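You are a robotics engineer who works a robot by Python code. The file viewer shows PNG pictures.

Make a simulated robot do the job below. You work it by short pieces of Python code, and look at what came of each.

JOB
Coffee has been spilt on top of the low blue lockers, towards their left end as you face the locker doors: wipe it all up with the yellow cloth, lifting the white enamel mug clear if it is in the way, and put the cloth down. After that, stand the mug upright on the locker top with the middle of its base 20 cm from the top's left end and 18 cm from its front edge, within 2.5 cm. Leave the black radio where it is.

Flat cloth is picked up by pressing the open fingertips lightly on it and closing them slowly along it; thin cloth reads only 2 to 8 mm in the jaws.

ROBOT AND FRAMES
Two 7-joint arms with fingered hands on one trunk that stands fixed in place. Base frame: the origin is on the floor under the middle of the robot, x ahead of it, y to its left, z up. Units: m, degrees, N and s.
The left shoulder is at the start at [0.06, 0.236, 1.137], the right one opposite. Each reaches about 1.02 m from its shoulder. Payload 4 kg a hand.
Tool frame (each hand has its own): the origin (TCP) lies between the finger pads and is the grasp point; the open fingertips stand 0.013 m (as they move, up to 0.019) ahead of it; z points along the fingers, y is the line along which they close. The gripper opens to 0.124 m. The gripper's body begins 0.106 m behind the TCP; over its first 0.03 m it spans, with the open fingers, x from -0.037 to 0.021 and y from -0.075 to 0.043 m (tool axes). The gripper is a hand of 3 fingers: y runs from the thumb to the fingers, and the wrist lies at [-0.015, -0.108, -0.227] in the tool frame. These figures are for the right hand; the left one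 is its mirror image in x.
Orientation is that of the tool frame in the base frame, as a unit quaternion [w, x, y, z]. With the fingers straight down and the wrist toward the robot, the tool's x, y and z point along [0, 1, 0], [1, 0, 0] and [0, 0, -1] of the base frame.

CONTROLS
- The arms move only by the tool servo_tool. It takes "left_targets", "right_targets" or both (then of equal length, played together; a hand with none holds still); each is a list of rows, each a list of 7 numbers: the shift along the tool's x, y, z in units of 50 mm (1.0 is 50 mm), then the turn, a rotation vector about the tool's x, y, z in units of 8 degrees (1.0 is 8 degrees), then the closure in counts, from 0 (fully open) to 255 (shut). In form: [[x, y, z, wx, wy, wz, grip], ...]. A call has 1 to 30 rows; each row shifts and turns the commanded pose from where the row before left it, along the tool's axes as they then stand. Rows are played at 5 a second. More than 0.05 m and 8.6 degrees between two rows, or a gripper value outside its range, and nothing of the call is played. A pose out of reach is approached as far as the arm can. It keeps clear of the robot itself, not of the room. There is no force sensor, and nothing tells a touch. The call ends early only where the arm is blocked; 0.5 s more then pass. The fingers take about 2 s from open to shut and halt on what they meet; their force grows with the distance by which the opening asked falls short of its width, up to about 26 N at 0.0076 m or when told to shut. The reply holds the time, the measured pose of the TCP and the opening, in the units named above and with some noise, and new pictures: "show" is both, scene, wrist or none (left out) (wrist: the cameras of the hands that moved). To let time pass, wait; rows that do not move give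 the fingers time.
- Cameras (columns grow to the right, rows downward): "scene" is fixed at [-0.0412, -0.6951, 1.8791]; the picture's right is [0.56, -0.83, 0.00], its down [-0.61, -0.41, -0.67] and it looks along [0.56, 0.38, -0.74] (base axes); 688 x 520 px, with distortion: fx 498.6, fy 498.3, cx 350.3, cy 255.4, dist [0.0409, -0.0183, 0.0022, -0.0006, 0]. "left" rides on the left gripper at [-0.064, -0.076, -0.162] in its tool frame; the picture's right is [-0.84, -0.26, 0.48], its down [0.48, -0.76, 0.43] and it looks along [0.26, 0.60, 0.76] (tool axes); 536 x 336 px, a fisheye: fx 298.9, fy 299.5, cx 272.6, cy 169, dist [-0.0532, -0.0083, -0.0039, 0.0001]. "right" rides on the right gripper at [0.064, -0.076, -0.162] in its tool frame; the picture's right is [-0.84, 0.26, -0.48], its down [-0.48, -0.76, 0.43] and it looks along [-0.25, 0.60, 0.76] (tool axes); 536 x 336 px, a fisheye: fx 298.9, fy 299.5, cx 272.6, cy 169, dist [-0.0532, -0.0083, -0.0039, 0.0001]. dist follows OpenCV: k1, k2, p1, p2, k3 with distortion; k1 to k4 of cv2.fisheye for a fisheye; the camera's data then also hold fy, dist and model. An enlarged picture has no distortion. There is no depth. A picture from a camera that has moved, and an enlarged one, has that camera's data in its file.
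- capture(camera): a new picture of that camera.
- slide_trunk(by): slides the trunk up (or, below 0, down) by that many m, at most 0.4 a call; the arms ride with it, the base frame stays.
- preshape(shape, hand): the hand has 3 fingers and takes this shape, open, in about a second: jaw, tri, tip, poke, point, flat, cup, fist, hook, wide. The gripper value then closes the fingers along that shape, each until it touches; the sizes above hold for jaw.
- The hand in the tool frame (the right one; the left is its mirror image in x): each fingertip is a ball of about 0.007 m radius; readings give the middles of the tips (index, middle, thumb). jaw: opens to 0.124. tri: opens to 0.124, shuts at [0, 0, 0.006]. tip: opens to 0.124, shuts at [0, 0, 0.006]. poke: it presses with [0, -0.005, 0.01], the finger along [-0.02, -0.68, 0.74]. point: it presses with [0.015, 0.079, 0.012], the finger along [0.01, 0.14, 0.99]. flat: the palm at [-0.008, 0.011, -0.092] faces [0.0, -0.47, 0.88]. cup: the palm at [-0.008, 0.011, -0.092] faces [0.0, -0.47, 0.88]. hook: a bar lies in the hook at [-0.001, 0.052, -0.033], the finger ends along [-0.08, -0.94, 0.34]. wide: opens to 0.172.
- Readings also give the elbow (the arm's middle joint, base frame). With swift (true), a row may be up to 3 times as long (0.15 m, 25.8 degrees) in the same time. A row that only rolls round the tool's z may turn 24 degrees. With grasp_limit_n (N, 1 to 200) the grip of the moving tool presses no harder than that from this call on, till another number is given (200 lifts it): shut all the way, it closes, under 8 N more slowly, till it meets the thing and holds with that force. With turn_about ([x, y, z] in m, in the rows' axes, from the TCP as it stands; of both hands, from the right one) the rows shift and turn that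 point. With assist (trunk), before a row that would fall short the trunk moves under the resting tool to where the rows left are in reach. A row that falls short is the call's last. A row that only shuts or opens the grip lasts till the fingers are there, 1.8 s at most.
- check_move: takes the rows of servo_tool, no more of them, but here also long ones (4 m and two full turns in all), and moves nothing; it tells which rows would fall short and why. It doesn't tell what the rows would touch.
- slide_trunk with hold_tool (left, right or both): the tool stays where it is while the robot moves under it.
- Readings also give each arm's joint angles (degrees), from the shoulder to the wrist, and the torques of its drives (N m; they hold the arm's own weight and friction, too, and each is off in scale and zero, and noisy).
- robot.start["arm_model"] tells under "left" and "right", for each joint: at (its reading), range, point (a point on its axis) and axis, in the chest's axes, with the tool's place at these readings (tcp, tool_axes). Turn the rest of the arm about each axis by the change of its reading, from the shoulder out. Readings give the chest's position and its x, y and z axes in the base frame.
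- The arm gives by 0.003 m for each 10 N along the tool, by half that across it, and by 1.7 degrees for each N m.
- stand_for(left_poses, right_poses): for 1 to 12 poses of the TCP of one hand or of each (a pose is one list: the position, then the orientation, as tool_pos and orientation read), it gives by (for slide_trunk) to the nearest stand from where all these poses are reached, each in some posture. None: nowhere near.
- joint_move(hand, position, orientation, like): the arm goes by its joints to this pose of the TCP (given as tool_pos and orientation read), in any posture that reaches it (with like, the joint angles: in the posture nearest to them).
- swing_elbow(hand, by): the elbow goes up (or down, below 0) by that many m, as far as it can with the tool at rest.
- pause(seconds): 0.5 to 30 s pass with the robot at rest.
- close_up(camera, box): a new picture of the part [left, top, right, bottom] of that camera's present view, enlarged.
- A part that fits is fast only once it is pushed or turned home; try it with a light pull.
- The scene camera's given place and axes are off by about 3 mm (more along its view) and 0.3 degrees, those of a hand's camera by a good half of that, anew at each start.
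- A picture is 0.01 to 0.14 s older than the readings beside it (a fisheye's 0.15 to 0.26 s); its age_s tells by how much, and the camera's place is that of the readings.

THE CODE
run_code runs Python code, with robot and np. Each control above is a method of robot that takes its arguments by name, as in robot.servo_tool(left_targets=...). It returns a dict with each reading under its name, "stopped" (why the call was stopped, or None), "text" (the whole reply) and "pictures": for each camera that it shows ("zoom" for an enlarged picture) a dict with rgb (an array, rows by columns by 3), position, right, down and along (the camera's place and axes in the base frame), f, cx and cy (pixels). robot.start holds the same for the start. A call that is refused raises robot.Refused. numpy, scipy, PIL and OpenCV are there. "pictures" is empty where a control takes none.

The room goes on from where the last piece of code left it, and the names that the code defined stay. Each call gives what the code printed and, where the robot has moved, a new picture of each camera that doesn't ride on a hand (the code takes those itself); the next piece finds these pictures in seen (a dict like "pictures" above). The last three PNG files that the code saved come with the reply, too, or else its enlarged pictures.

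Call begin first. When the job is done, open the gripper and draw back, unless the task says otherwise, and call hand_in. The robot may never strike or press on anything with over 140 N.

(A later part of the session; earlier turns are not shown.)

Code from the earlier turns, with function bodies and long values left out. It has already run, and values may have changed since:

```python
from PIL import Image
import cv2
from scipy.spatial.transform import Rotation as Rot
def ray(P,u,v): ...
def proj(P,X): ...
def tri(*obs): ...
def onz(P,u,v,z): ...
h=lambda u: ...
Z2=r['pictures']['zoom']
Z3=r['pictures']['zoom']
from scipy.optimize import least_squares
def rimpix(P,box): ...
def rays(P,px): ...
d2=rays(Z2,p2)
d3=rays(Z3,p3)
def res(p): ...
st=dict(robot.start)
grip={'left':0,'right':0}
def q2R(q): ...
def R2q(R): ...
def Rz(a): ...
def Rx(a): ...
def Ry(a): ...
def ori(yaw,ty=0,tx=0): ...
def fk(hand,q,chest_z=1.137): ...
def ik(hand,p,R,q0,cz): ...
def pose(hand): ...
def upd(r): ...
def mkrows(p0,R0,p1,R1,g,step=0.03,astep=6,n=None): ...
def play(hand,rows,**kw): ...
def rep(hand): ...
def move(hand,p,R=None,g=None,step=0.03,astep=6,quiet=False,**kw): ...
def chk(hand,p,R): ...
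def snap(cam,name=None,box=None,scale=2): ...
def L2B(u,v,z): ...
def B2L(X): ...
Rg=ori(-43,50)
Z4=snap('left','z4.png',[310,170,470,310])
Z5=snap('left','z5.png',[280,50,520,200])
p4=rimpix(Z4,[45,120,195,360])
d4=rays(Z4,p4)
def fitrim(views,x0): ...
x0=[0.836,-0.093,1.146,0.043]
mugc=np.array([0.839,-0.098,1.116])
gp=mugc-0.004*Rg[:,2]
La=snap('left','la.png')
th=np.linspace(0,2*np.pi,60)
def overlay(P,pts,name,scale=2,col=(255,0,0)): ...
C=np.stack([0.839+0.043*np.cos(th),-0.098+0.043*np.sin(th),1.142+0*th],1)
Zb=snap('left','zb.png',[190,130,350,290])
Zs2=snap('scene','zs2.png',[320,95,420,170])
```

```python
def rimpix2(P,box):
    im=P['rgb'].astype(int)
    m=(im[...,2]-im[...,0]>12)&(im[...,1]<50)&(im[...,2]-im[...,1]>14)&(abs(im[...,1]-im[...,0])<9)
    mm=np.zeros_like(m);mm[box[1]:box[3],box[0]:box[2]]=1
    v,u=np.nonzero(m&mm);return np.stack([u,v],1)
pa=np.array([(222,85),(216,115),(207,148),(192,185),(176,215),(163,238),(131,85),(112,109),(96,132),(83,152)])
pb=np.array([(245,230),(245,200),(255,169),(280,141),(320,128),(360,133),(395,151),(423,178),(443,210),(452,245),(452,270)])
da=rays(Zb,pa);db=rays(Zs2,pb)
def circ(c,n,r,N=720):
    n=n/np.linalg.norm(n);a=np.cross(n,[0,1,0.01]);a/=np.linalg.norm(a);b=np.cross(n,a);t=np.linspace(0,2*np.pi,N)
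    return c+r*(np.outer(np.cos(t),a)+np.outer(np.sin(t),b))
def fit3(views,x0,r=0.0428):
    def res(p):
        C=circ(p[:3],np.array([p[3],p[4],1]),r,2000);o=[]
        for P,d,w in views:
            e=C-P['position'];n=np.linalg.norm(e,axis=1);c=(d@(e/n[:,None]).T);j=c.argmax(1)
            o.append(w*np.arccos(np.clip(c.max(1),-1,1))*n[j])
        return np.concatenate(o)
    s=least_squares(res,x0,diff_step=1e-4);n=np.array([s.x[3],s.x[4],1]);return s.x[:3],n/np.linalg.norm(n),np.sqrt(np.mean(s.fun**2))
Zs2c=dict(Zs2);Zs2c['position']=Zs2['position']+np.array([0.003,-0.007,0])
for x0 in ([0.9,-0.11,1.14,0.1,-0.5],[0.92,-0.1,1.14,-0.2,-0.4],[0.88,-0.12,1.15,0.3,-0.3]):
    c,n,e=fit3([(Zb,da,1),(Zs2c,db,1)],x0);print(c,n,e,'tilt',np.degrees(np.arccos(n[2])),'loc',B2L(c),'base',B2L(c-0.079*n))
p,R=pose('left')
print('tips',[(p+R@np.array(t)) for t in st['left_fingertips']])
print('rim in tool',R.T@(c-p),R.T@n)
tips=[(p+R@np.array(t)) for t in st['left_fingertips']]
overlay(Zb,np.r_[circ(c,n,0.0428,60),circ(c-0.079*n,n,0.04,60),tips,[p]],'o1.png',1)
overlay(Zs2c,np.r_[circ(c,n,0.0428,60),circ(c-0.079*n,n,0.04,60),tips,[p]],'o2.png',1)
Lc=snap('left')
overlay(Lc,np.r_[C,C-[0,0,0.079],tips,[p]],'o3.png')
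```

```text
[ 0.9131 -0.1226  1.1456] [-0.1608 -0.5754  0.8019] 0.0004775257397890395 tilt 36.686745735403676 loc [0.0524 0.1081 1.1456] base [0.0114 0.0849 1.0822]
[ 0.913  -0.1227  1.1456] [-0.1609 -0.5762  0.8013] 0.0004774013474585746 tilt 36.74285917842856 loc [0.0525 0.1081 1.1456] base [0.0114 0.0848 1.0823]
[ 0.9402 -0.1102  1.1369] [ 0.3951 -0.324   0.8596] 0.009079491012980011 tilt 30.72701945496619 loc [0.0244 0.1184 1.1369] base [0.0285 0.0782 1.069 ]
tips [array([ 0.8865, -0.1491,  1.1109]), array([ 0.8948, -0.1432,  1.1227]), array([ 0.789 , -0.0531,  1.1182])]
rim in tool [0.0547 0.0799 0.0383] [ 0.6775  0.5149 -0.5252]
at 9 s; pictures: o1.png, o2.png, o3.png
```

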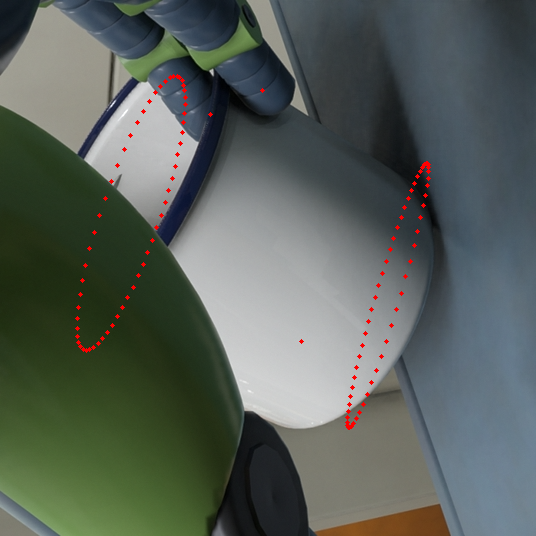

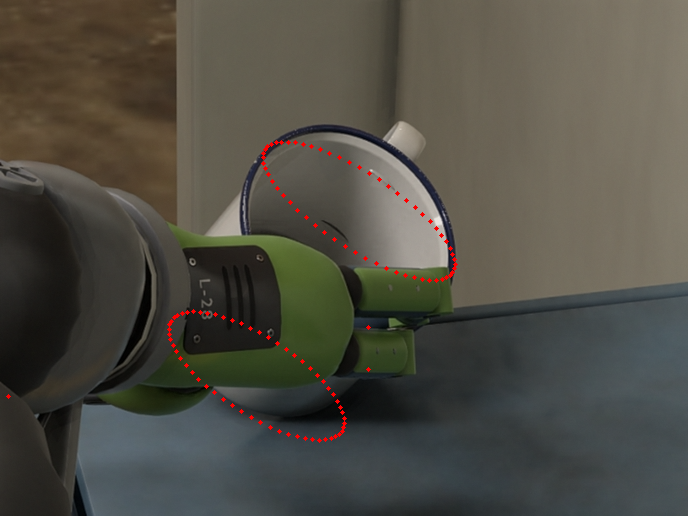

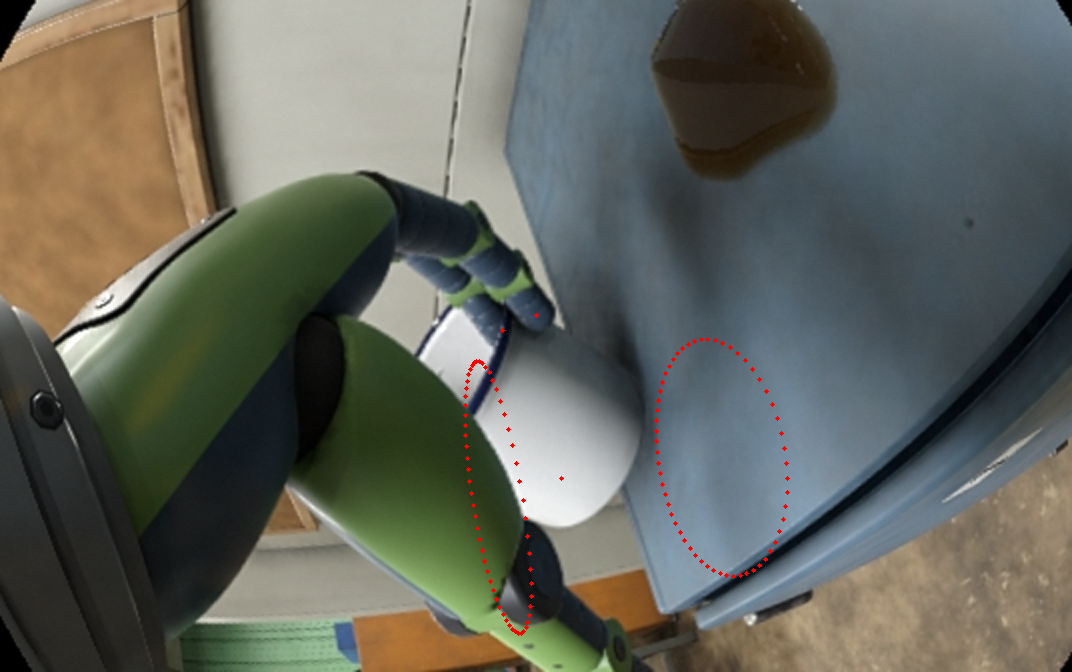

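```python
c,n,e=fit3([(Zb,da,1),(Zs2c,db,1)],[0.9,-0.11,1.14,0.1,-0.5])
overlay(Zb,np.r_[circ(c,n,0.0428,60),circ(c-0.079*n,n,0.04,60),tips,[p]],'o1.png',1)
overlay(Zs2c,np.r_[circ(c,n,0.0428,60),circ(c-0.079*n,n,0.04,60),tips,[p]],'o2.png',1)
Zf=snap('left','zf.png',[205,120,295,210])
T=[]
for i in range(6):
    r=robot.capture(camera='left')
    if 'left_fingertips' in r: T.append(r['left_fingertips'])
print(r.keys())
if T: print(np.mean(T,0),np.std(T,0))
for t in tips:
    rel=t-c;ax=rel@n;print(ax,np.linalg.norm(rel-ax*n))
```

```text
dict_keys(['stopped', 'text', 'taken', 'pictures'])
-0.0083239702899478 0.05039857649856537
-0.0035694580534175882 0.03565696376620516
-0.04198149348443678 0.13862733091892168
at 9 s; pictures: o1.png, o2.png, zf.png
```

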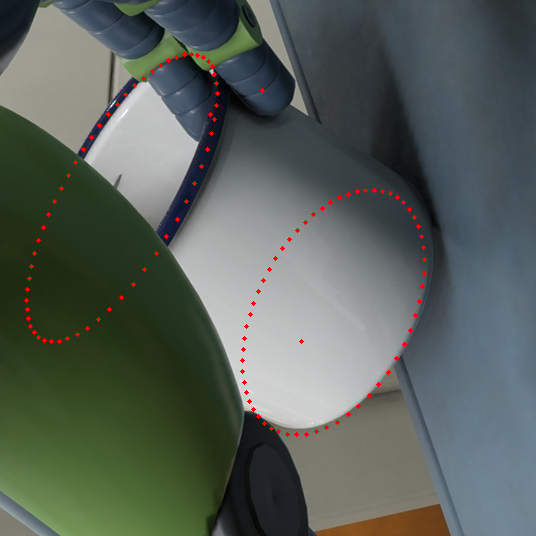

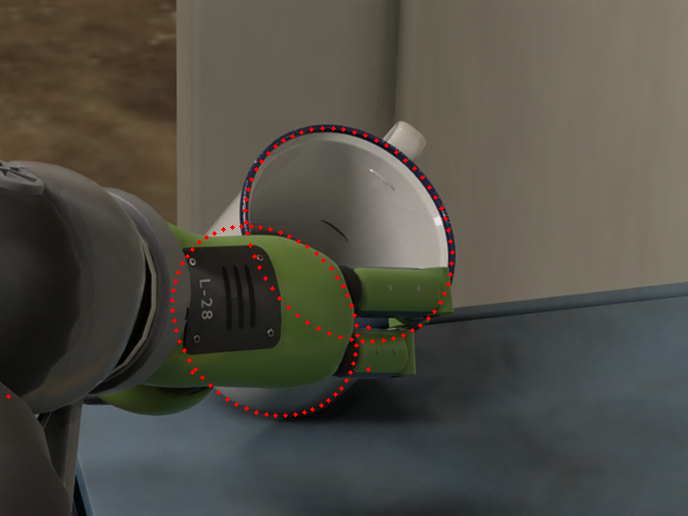

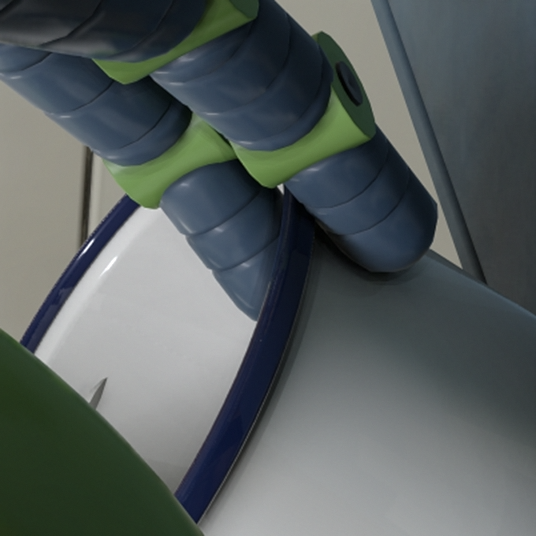

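```python
def rel(hand,d,n=3,rv=(0,0,0),**kw):
    p0,R0=pose(hand)
    R1=Rot.from_rotvec(np.radians(rv)).as_matrix()@R0
    r=play(hand,mkrows(p0,R0,p0+np.array(d,float),R1,grip[hand],n=n),**kw);rep(hand);print(' tips',st[hand+'_fingertips']);return r
Zb_prev,Zs_prev,Zf_prev=Zb,Zs2,Zf
def look3():
    global Zb,Zs2,Zf,Zb_prev,Zs_prev,Zf_prev
    Zb_prev,Zs_prev,Zf_prev=Zb,Zs2,Zf
    upd(robot.pause(seconds=0.5))
    Zb=snap('left',None,[190,130,350,290]);Zs2=snap('scene',None,[320,95,420,170]);Zf=snap('left',None,[205,120,295,210])
    Image.fromarray(np.hstack([Zb_prev['rgb'],Zb['rgb']])).save('c1.png')
    Image.fromarray(np.hstack([Zs_prev['rgb'],Zs2['rgb']])).save('c2.png')
    Image.fromarray(np.hstack([Zf_prev['rgb'],Zf['rgb']])).save('c3.png')
rel('left',[0,-0.0005,-0.004],n=4)
look3();rep('left');print(st['left_fingertips'])
```

```text
left t 10.6 pos [0.8383, -0.1032, 1.1148] gap 0.1236 q [-36.4, 66.7, -7.3, 61.9, -85.3, 35.8, 31.7] tau [-8.05, -24.31, 2.05, -8.54, -0.38, 0.19, 0.0] elbow [0.3716, 0.0685, 1.4048] cz 1.2177
 tips [[-0.0084, 0.0695, 0.005], [0.0086, 0.0684, 0.0051], [0.0008, -0.0692, 0.0021]]
left t 11.1 pos [0.8383, -0.1032, 1.1149] gap 0.1235 q [-36.4, 66.7, -7.3, 61.8, -85.2, 35.9, 31.6] tau [-8.01, -24.32, 2.16, -8.42, -0.4, 0.09, 0.0] elbow [0.3716, 0.0685, 1.4048] cz 1.2177
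[[-0.0084, 0.0695, 0.005], [0.0087, 0.0679, 0.0045], [0.0008, -0.0692, 0.0021]]
at 11 s; pictures: scene, c1.png, c2.png, c3.png
```

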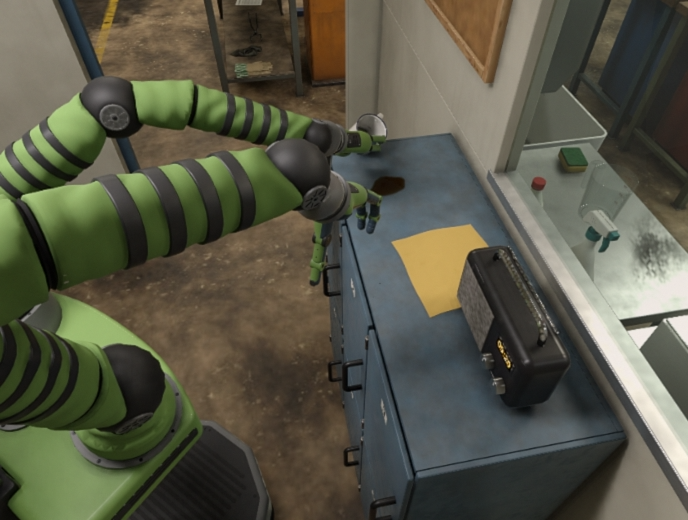

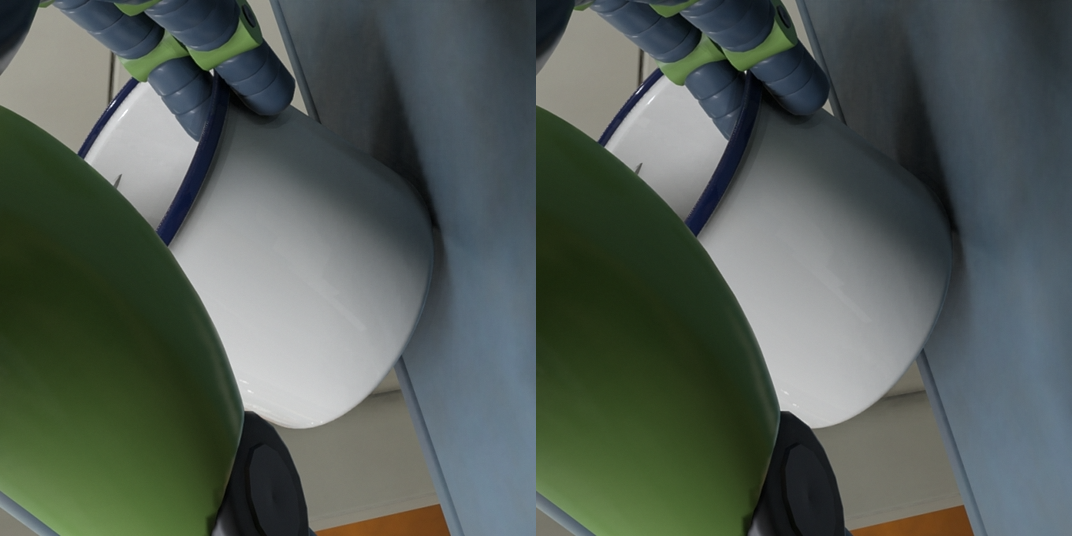

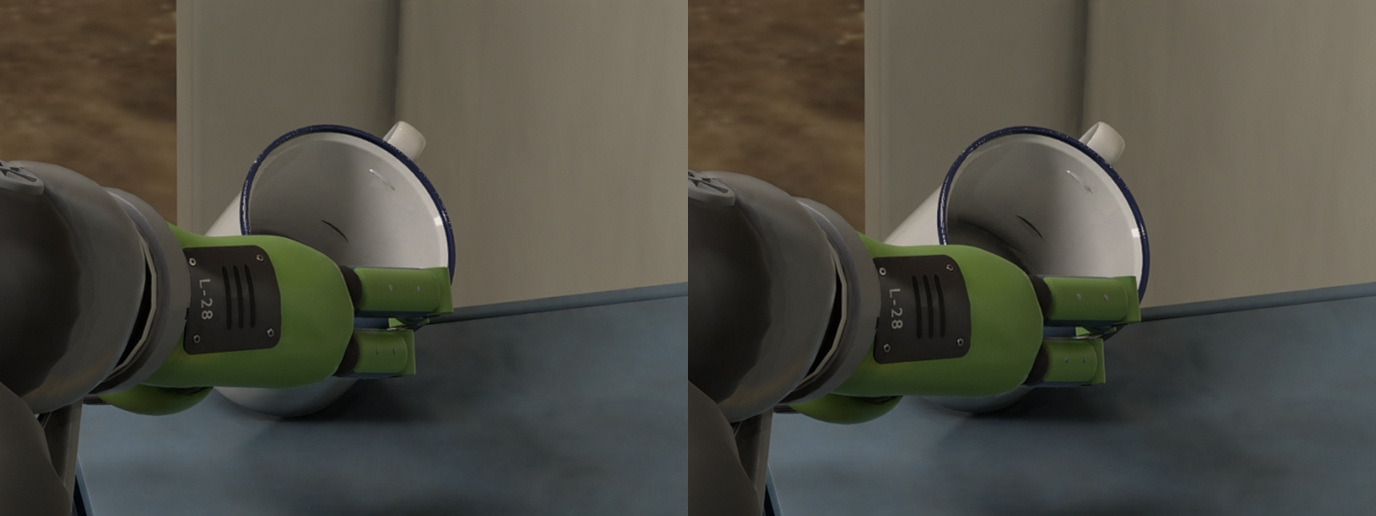

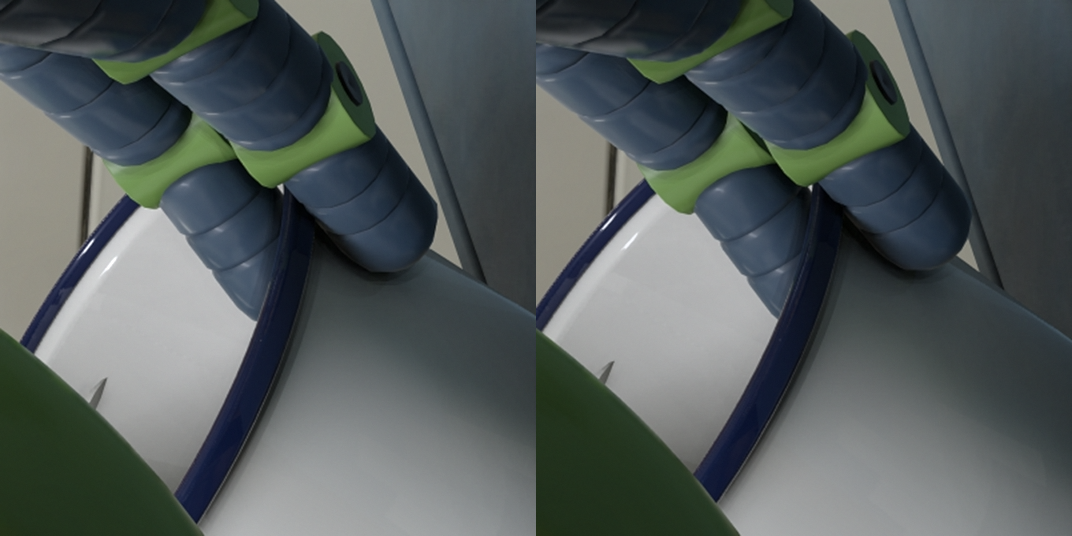

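```python
dh=np.array([np.cos(np.radians(-110)),np.sin(np.radians(-110)),0])
rel('left',dh*0.003,n=4)
look3();print(st['left_fingertips'])
```

```text
left t 12.1 pos [0.8388, -0.1032, 1.114] gap 0.1237 q [-36.5, 66.9, -7.2, 61.7, -85.2, 36.0, 31.6] tau [-8.69, -24.73, 2.34, -8.91, -0.38, 0.1, -0.05] elbow [0.3701, 0.0689, 1.4032] cz 1.2177
 tips [[-0.0084, 0.0695, 0.005], [0.0091, 0.0688, 0.0053], [0.0008, -0.0692, 0.0021]]
[[-0.0081, 0.0677, 0.0051], [0.0091, 0.0688, 0.0053], [0.0008, -0.0692, 0.0021]]
at 13 s; pictures: scene, c1.png, c2.png, c3.png
```

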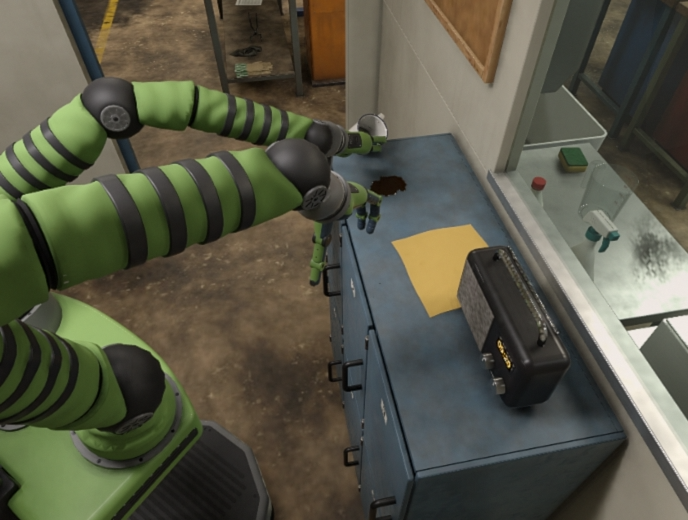

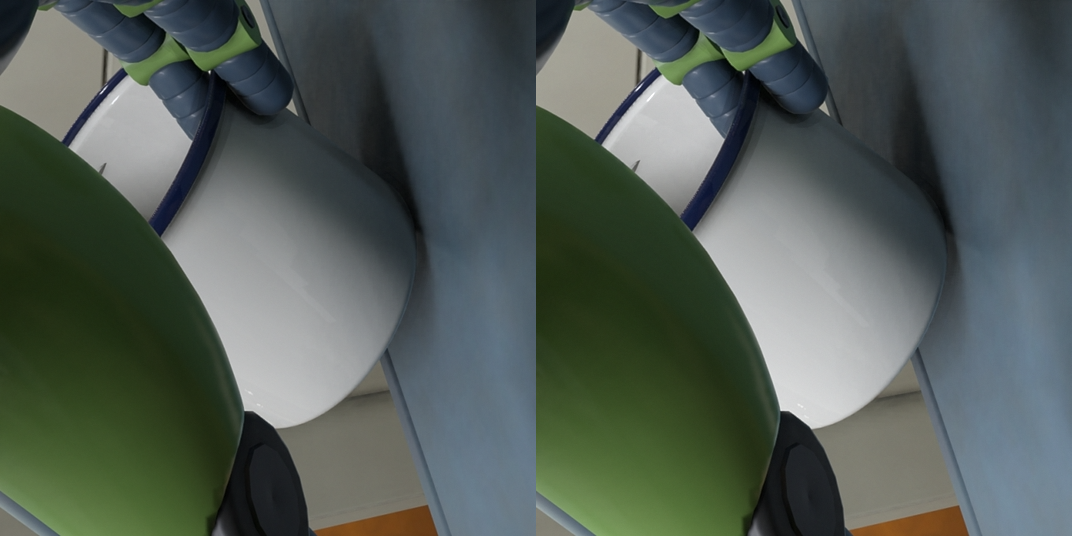

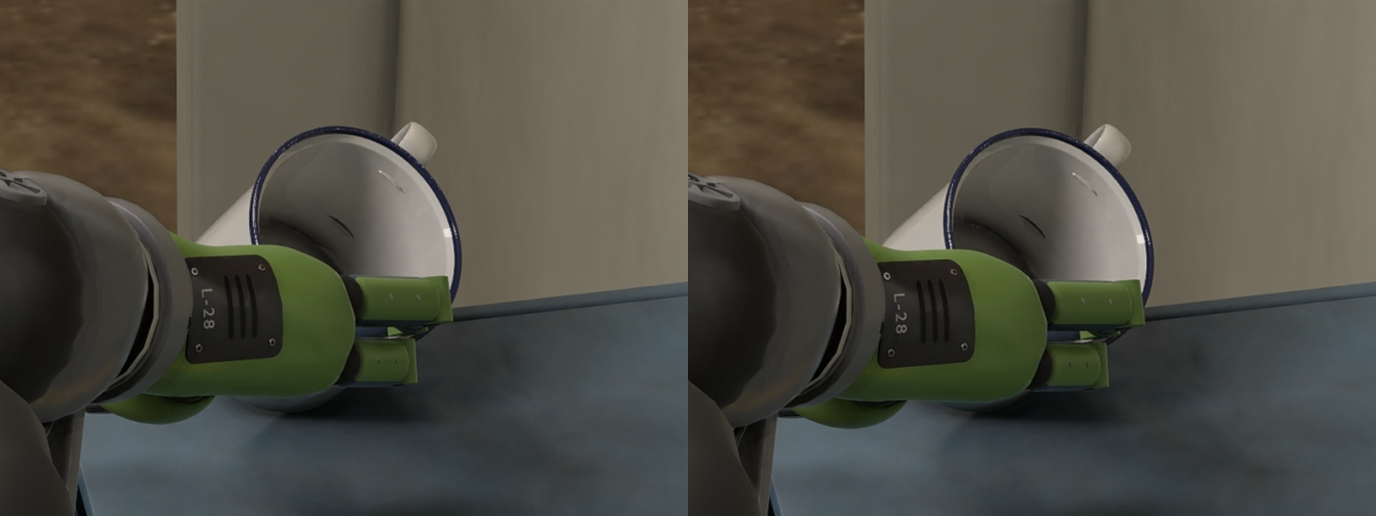

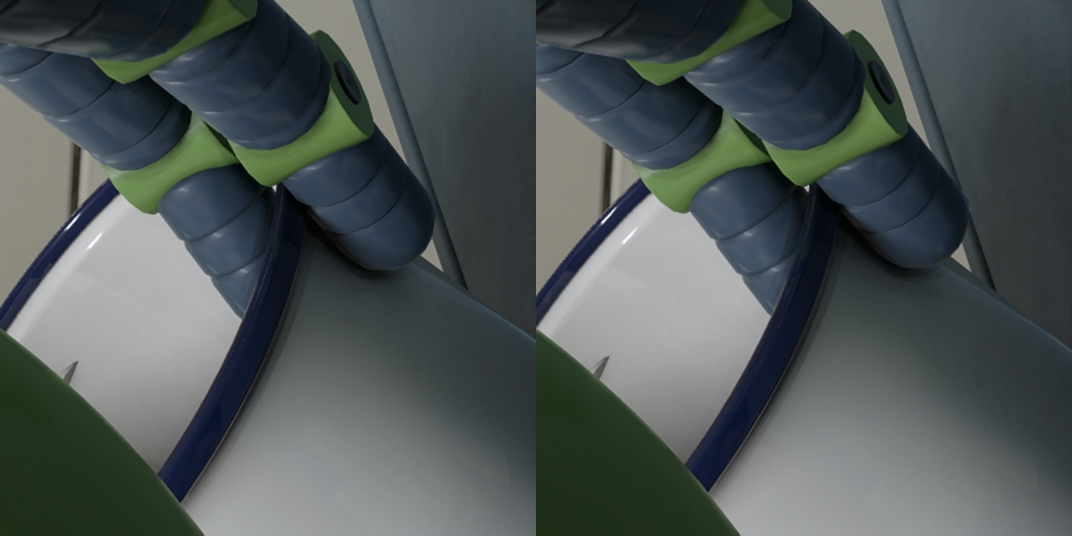

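```python
Za=snap('scene','za.png',[350,150,430,215])
Lc=snap('left','lc.png')
Rc=snap('right','rc.png')
```

```text
at 13 s; pictures: za.png, lc.png, rc.png
```

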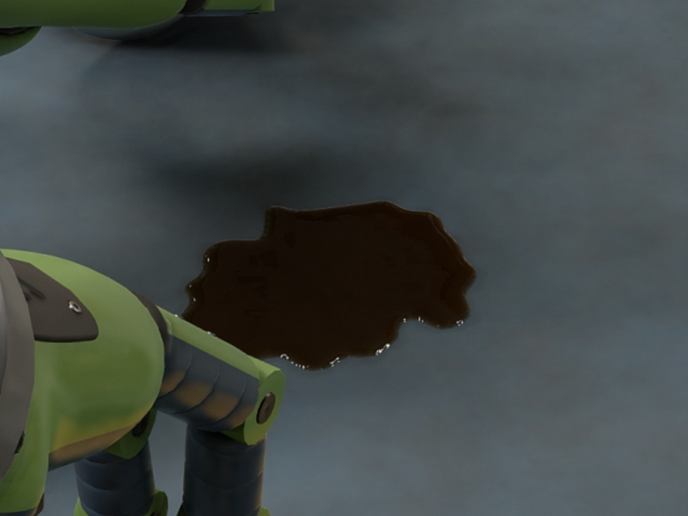

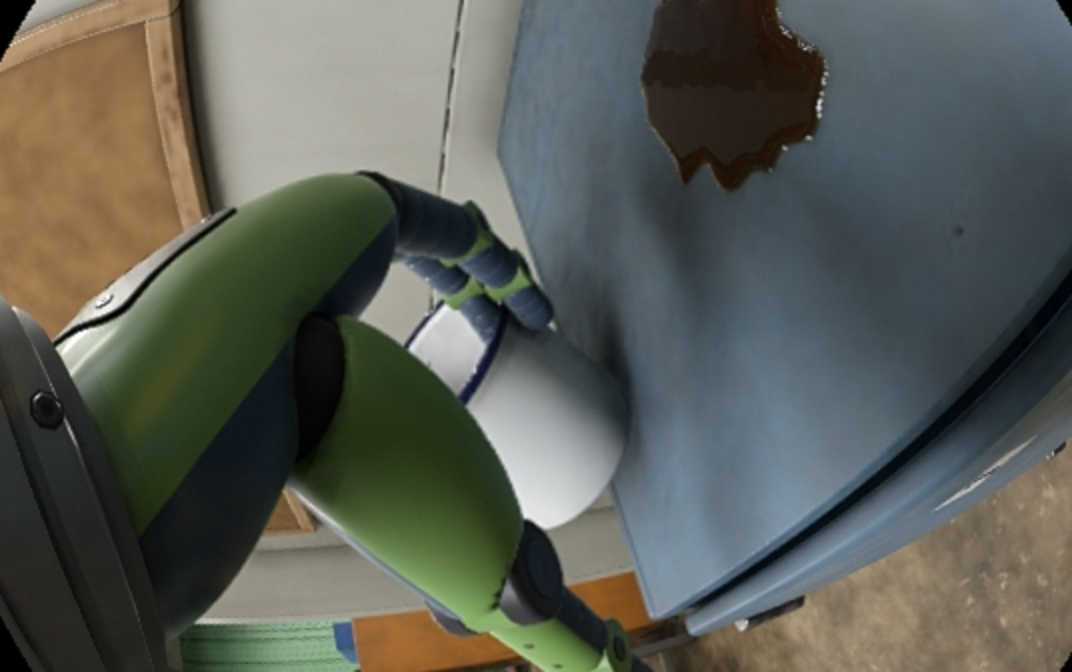

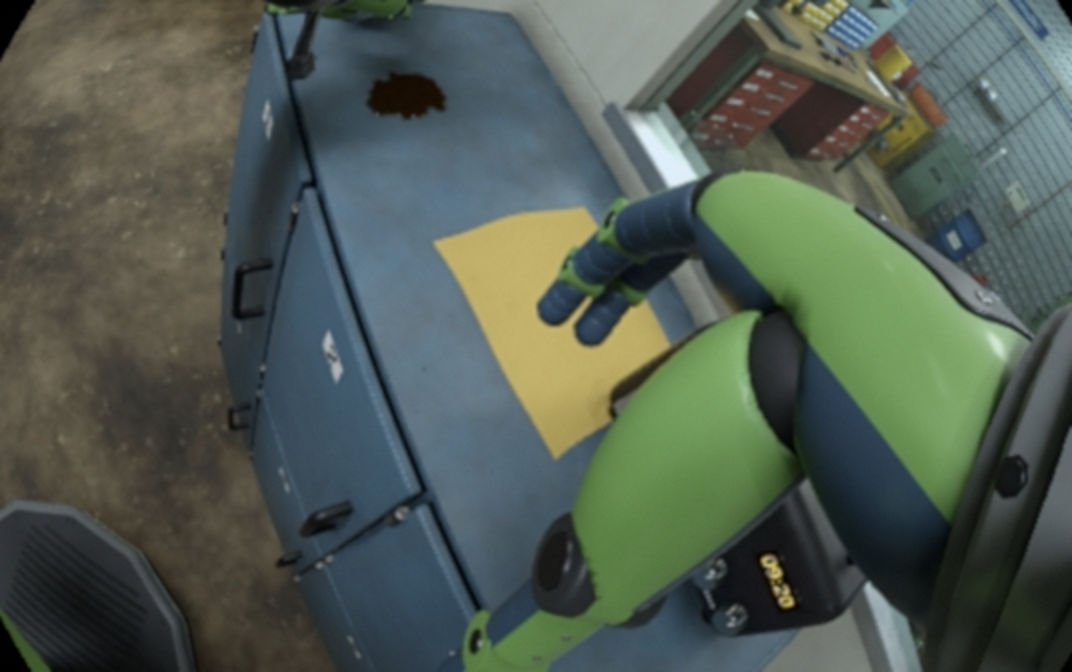

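```python
rel('left',dh*0.003,n=4)
look3();print(st['left_tool_pos'],st['left_fingertips'])
```

```text
left t 14.0 pos [0.8367, -0.1063, 1.1144] gap 0.1225 q [-36.6, 67.2, -7.0, 61.2, -84.8, 36.4, 31.2] tau [-8.67, -25.08, 3.13, -9.17, -0.46, -0.15, 0.03] elbow [0.37, 0.0648, 1.404] cz 1.2177
 tips [[-0.0084, 0.069, 0.004], [0.0091, 0.0688, 0.0053], [0.0008, -0.0692, 0.0021]]
[0.8368, -0.1064, 1.1144] [[-0.0075, 0.0684, 0.0049], [0.0091, 0.0688, 0.0053], [0.0008, -0.0692, 0.0021]]
at 15 s; pictures: scene, c1.png, c2.png, c3.png
```

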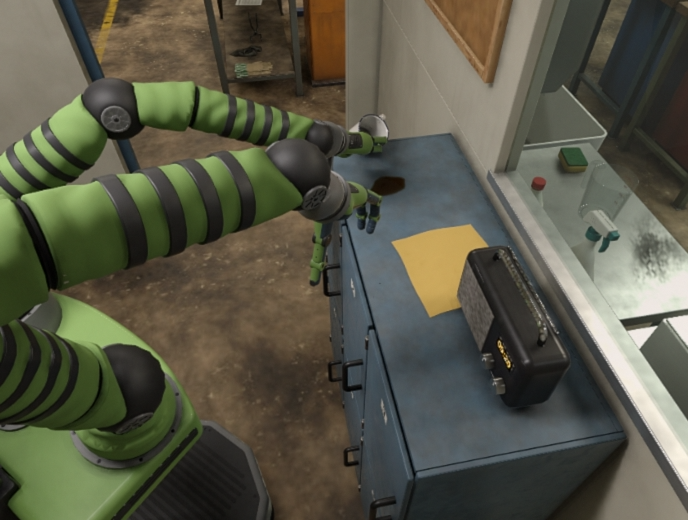

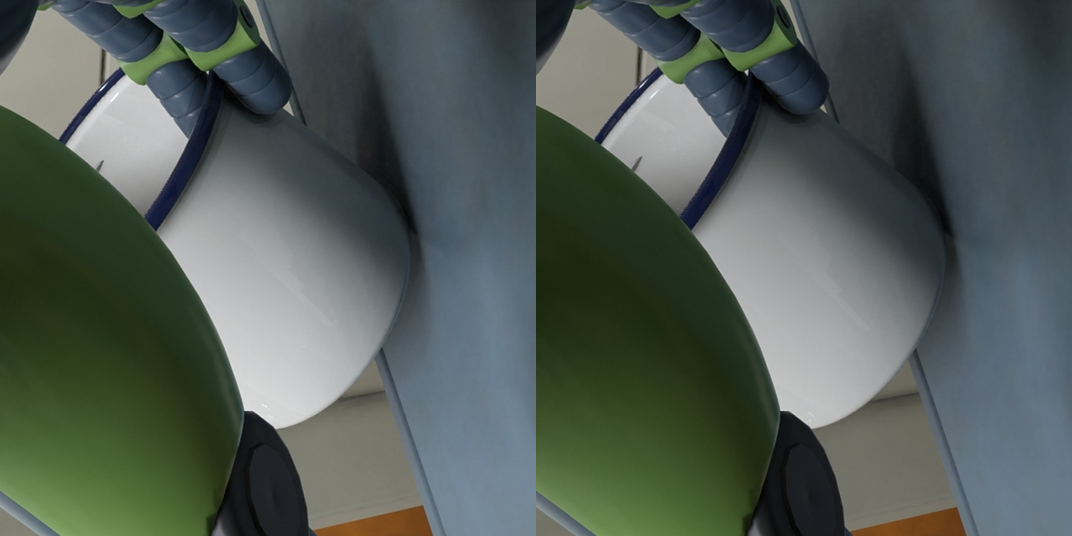

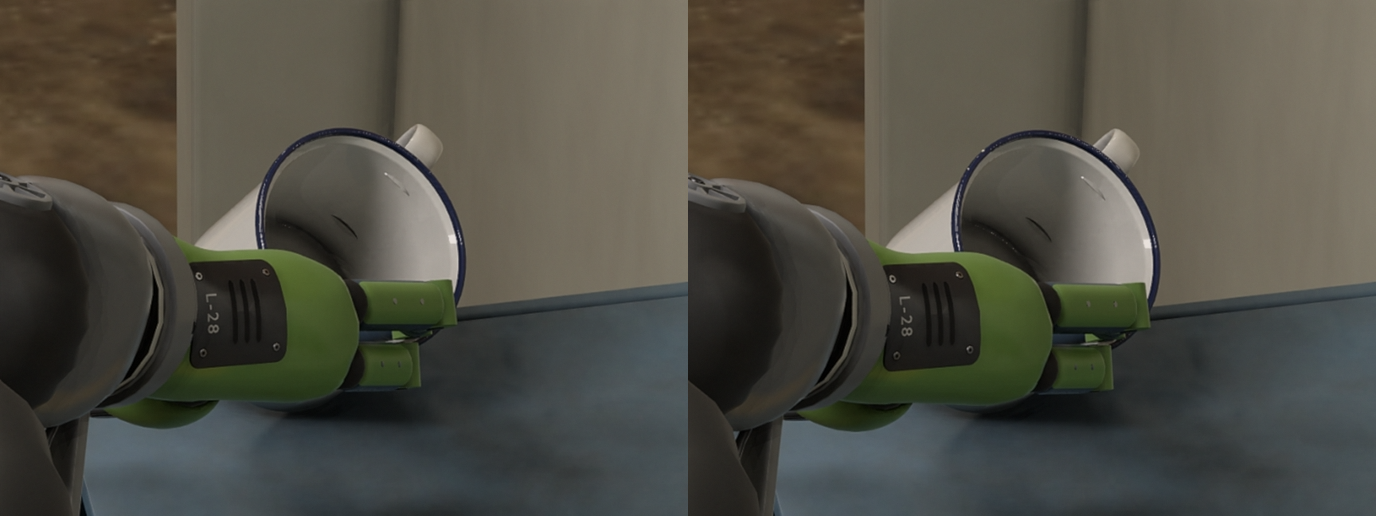

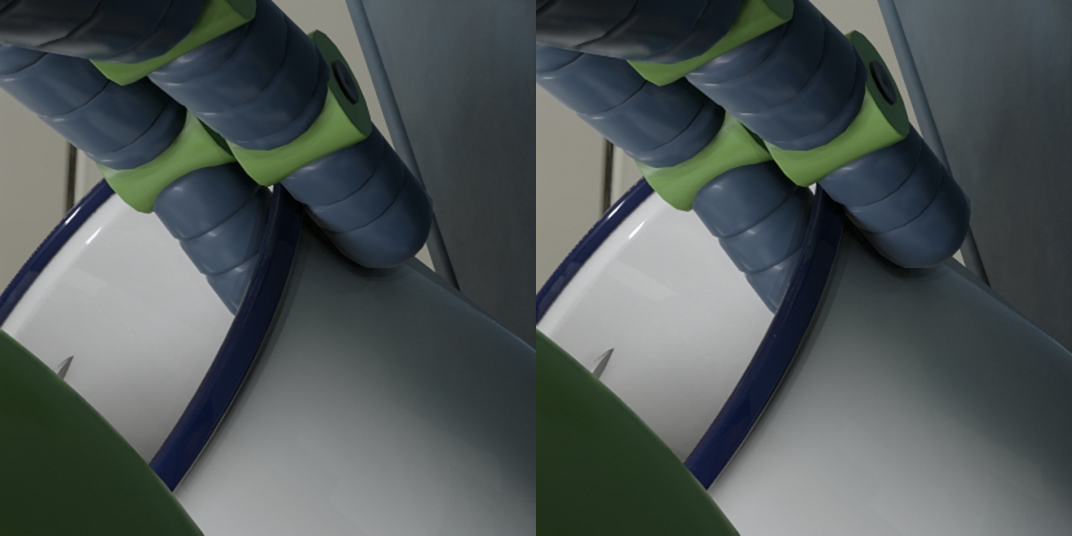

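```python
def rimx(P,rows=(230,260,300,400)):
    px=rimpix2(P,[150,200,380,480]);return np.array([np.mean(px[abs(px[:,1]-r)<4,0]) if (abs(px[:,1]-r)<4).any() else np.nan for r in rows]).round(1)
print(rimx(Zf_prev),rimx(Zf))
ref=rimx(Zf)
dh=np.array([np.cos(np.radians(-118)),np.sin(np.radians(-118)),0])
for i in range(3):
    rel('left',dh*0.004,n=4)
    upd(robot.pause(seconds=0.5))
    x=rimx(snap('left',None,[205,120,295,210]));print(x)
    if not np.nanmean(x[:2]-ref[:2])<7: break
look3()
```

```text
[266.3 263.9 252.6 209.6] [271.6 269.6 259.1 209.8]
left t 16.0 pos [0.8352, -0.1108, 1.1149] gap 0.123 q [-36.9, 67.4, -6.9, 60.9, -84.5, 36.7, 31.0] tau [-9.33, -25.42, 2.26, -8.7, -0.6, -0.2, 0.03] elbow [0.3655, 0.0638, 1.4037] cz 1.2177
 tips [[-0.0086, 0.0692, 0.0039], [0.0093, 0.0701, 0.0049], [0.0008, -0.0692, 0.0021]]
[285.6 271.5 268.9 213.5]
at 17 s; pictures: scene, c1.png, c2.png, c3.png
```

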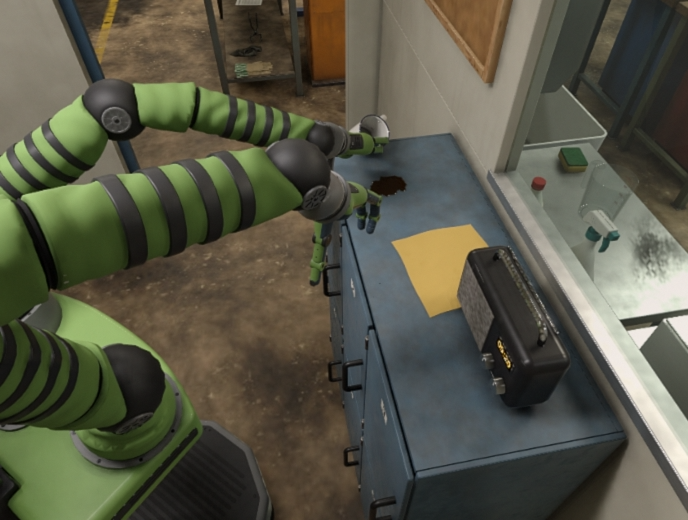

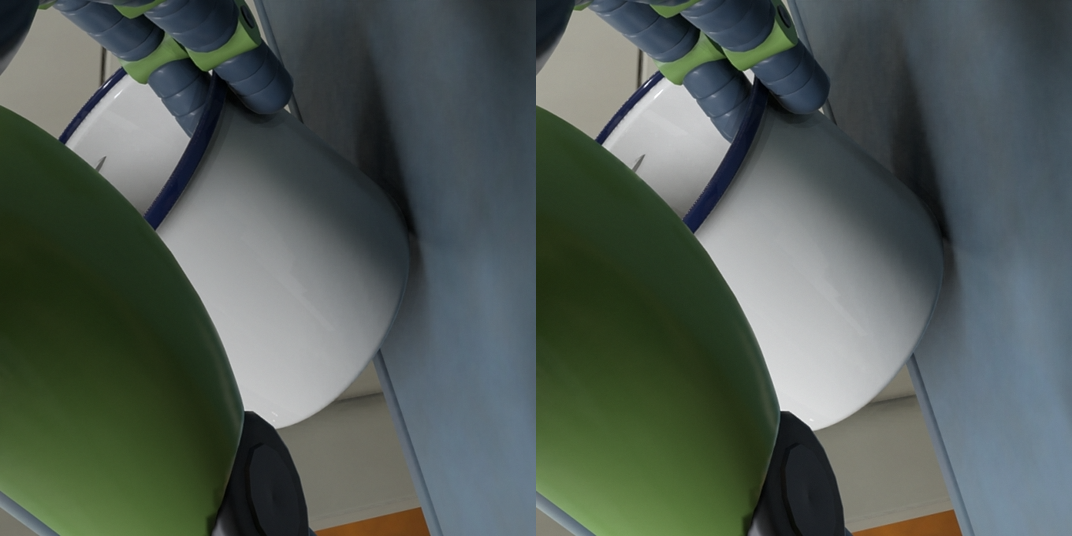

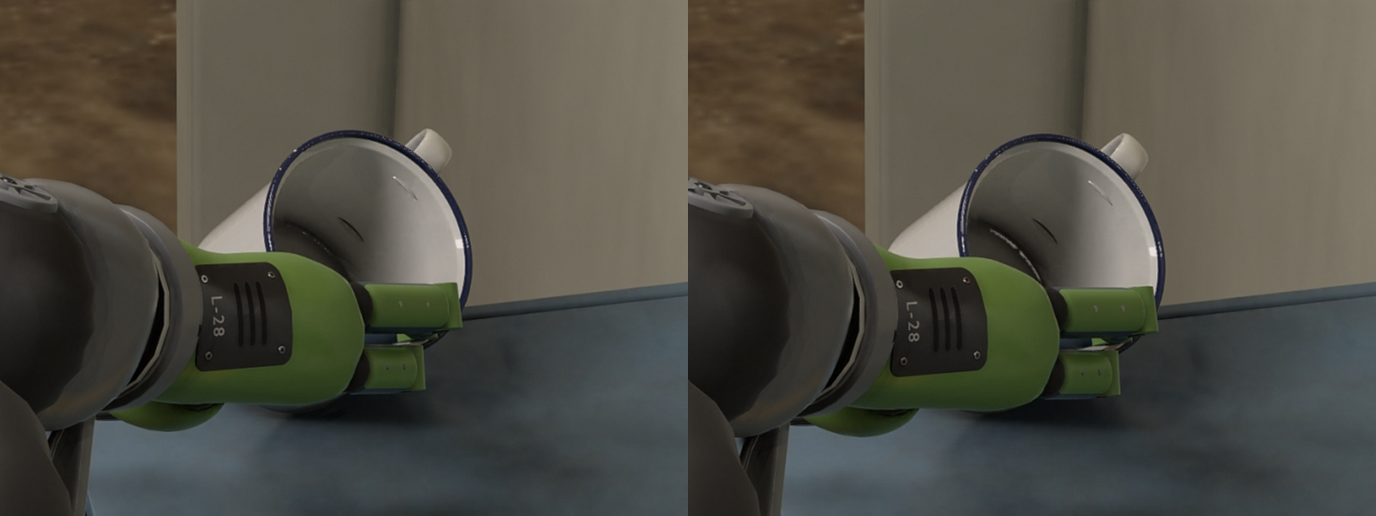

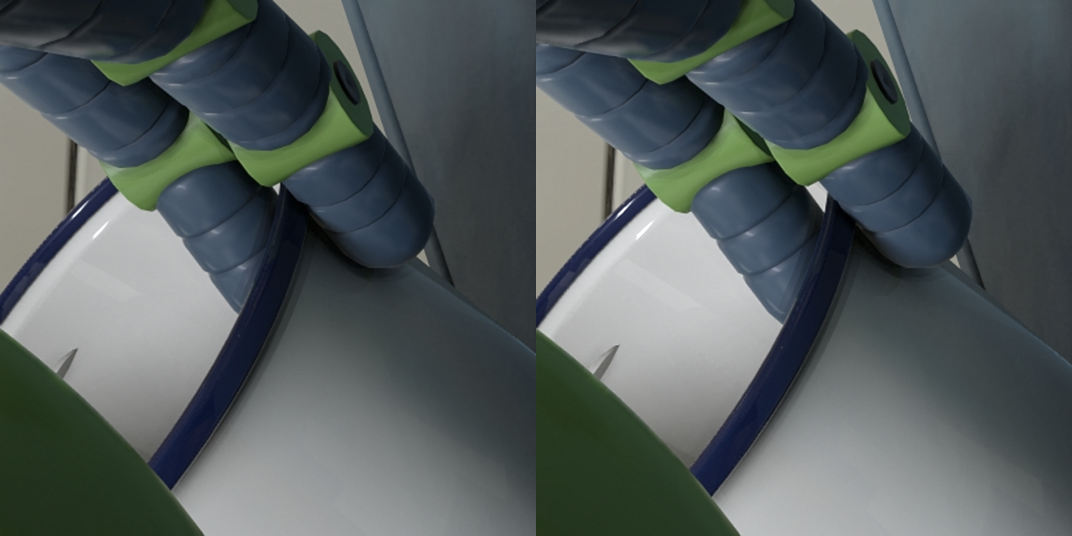

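```python
def fitnow(x0):
    pa=rimpix2(Zb,[50,60,250,260]);pb=rimpix2(Zs2,[255,120,490,300])
    Zc=dict(Zs2);Zc['position']=Zs2['position']+np.array([0.003,-0.007,0])
    print(len(pa),len(pb))
    c,n,e=fit3([(Zb,rays(Zb,pa[::max(1,len(pa)//80)]),1),(Zc,rays(Zs2,pb[::max(1,len(pb)//80)]),1)],x0)
    dn=np.array([0,0,-1.])+n*n[2];dn/=np.linalg.norm(dn)
    print('c',c,'n',n,e,'tilt',np.degrees(np.arccos(n[2])),'az',np.degrees(np.arctan2(n[1],n[0])),'loc',B2L(c),'base',B2L(c-0.079*n),'contact',B2L(c-0.079*n+0.037*dn))
    p,R=pose('left');tips=[(p+R@np.array(t)) for t in st['left_fingertips']]
    for t in tips:
        rel_=t-c;ax=rel_@n;print(t,ax,np.linalg.norm(rel_-ax*n))
    overlay(Zb,np.r_[circ(c,n,0.0428,60),circ(c-0.079*n,n,0.04,60),tips,[p]],'o1.png',1)
    overlay(Zc,np.r_[circ(c,n,0.0428,60),circ(c-0.079*n,n,0.04,60),tips,[p]],'o2.png',1)
    return c,n
c,n=fitnow([0.91,-0.135,1.14,-0.2,-0.9])
```

```text
2045 918
c [ 0.9118 -0.1341  1.144 ] n [-0.2012 -0.662   0.722 ] 0.0007989395965992845 tilt 43.77777687738336 az -106.90223138133331 loc [0.0614 0.1153 1.144 ] base [0.0133 0.0894 1.087 ] contact [0.0368 0.1021 1.0614]
[ 0.8841 -0.1586  1.1056] -0.005935743437499376 0.05299679114182365
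[ 0.8913 -0.1515  1.1195] -0.002073445206625216 0.03637277649721495
[ 0.7864 -0.0619  1.114 ] -0.04420949325166238 0.1409669498935585
at 17 s; pictures: o1.png, o2.png
```

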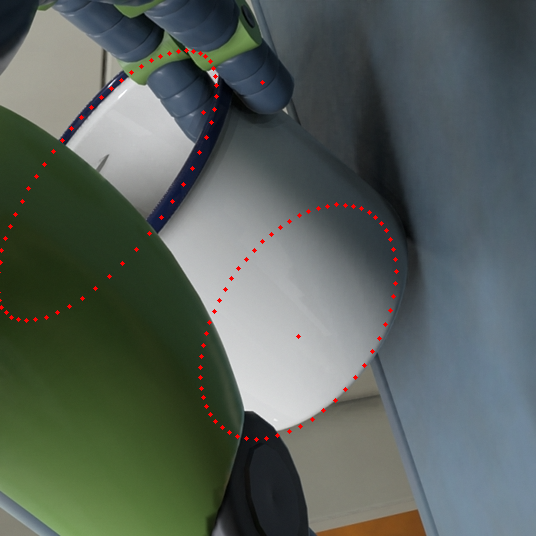

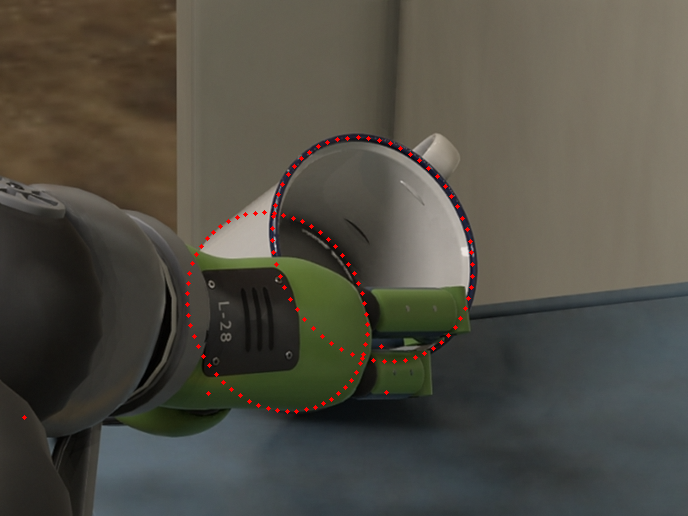

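```python
rel('left',-n*0.004,n=5)
look3();print(rimx(Zf_prev),rimx(Zf))
```

```text
left t 18.2 pos [0.8361, -0.1088, 1.1118] gap 0.1237 q [-36.8, 67.4, -7.3, 61.3, -85.0, 36.2, 31.8] tau [-8.37, -24.36, 1.6, -8.34, -0.55, -0.03, 0.07] elbow [0.37, 0.0646, 1.4042] cz 1.2177
 tips [[-0.0082, 0.0682, 0.0052], [0.0083, 0.07, 0.005], [0.0008, -0.0692, 0.0021]]
[286.2 278.  271.5 220.1] [264.  261.5 250.8 192.4]
at 19 s; pictures: scene, c1.png, c2.png, c3.png
```

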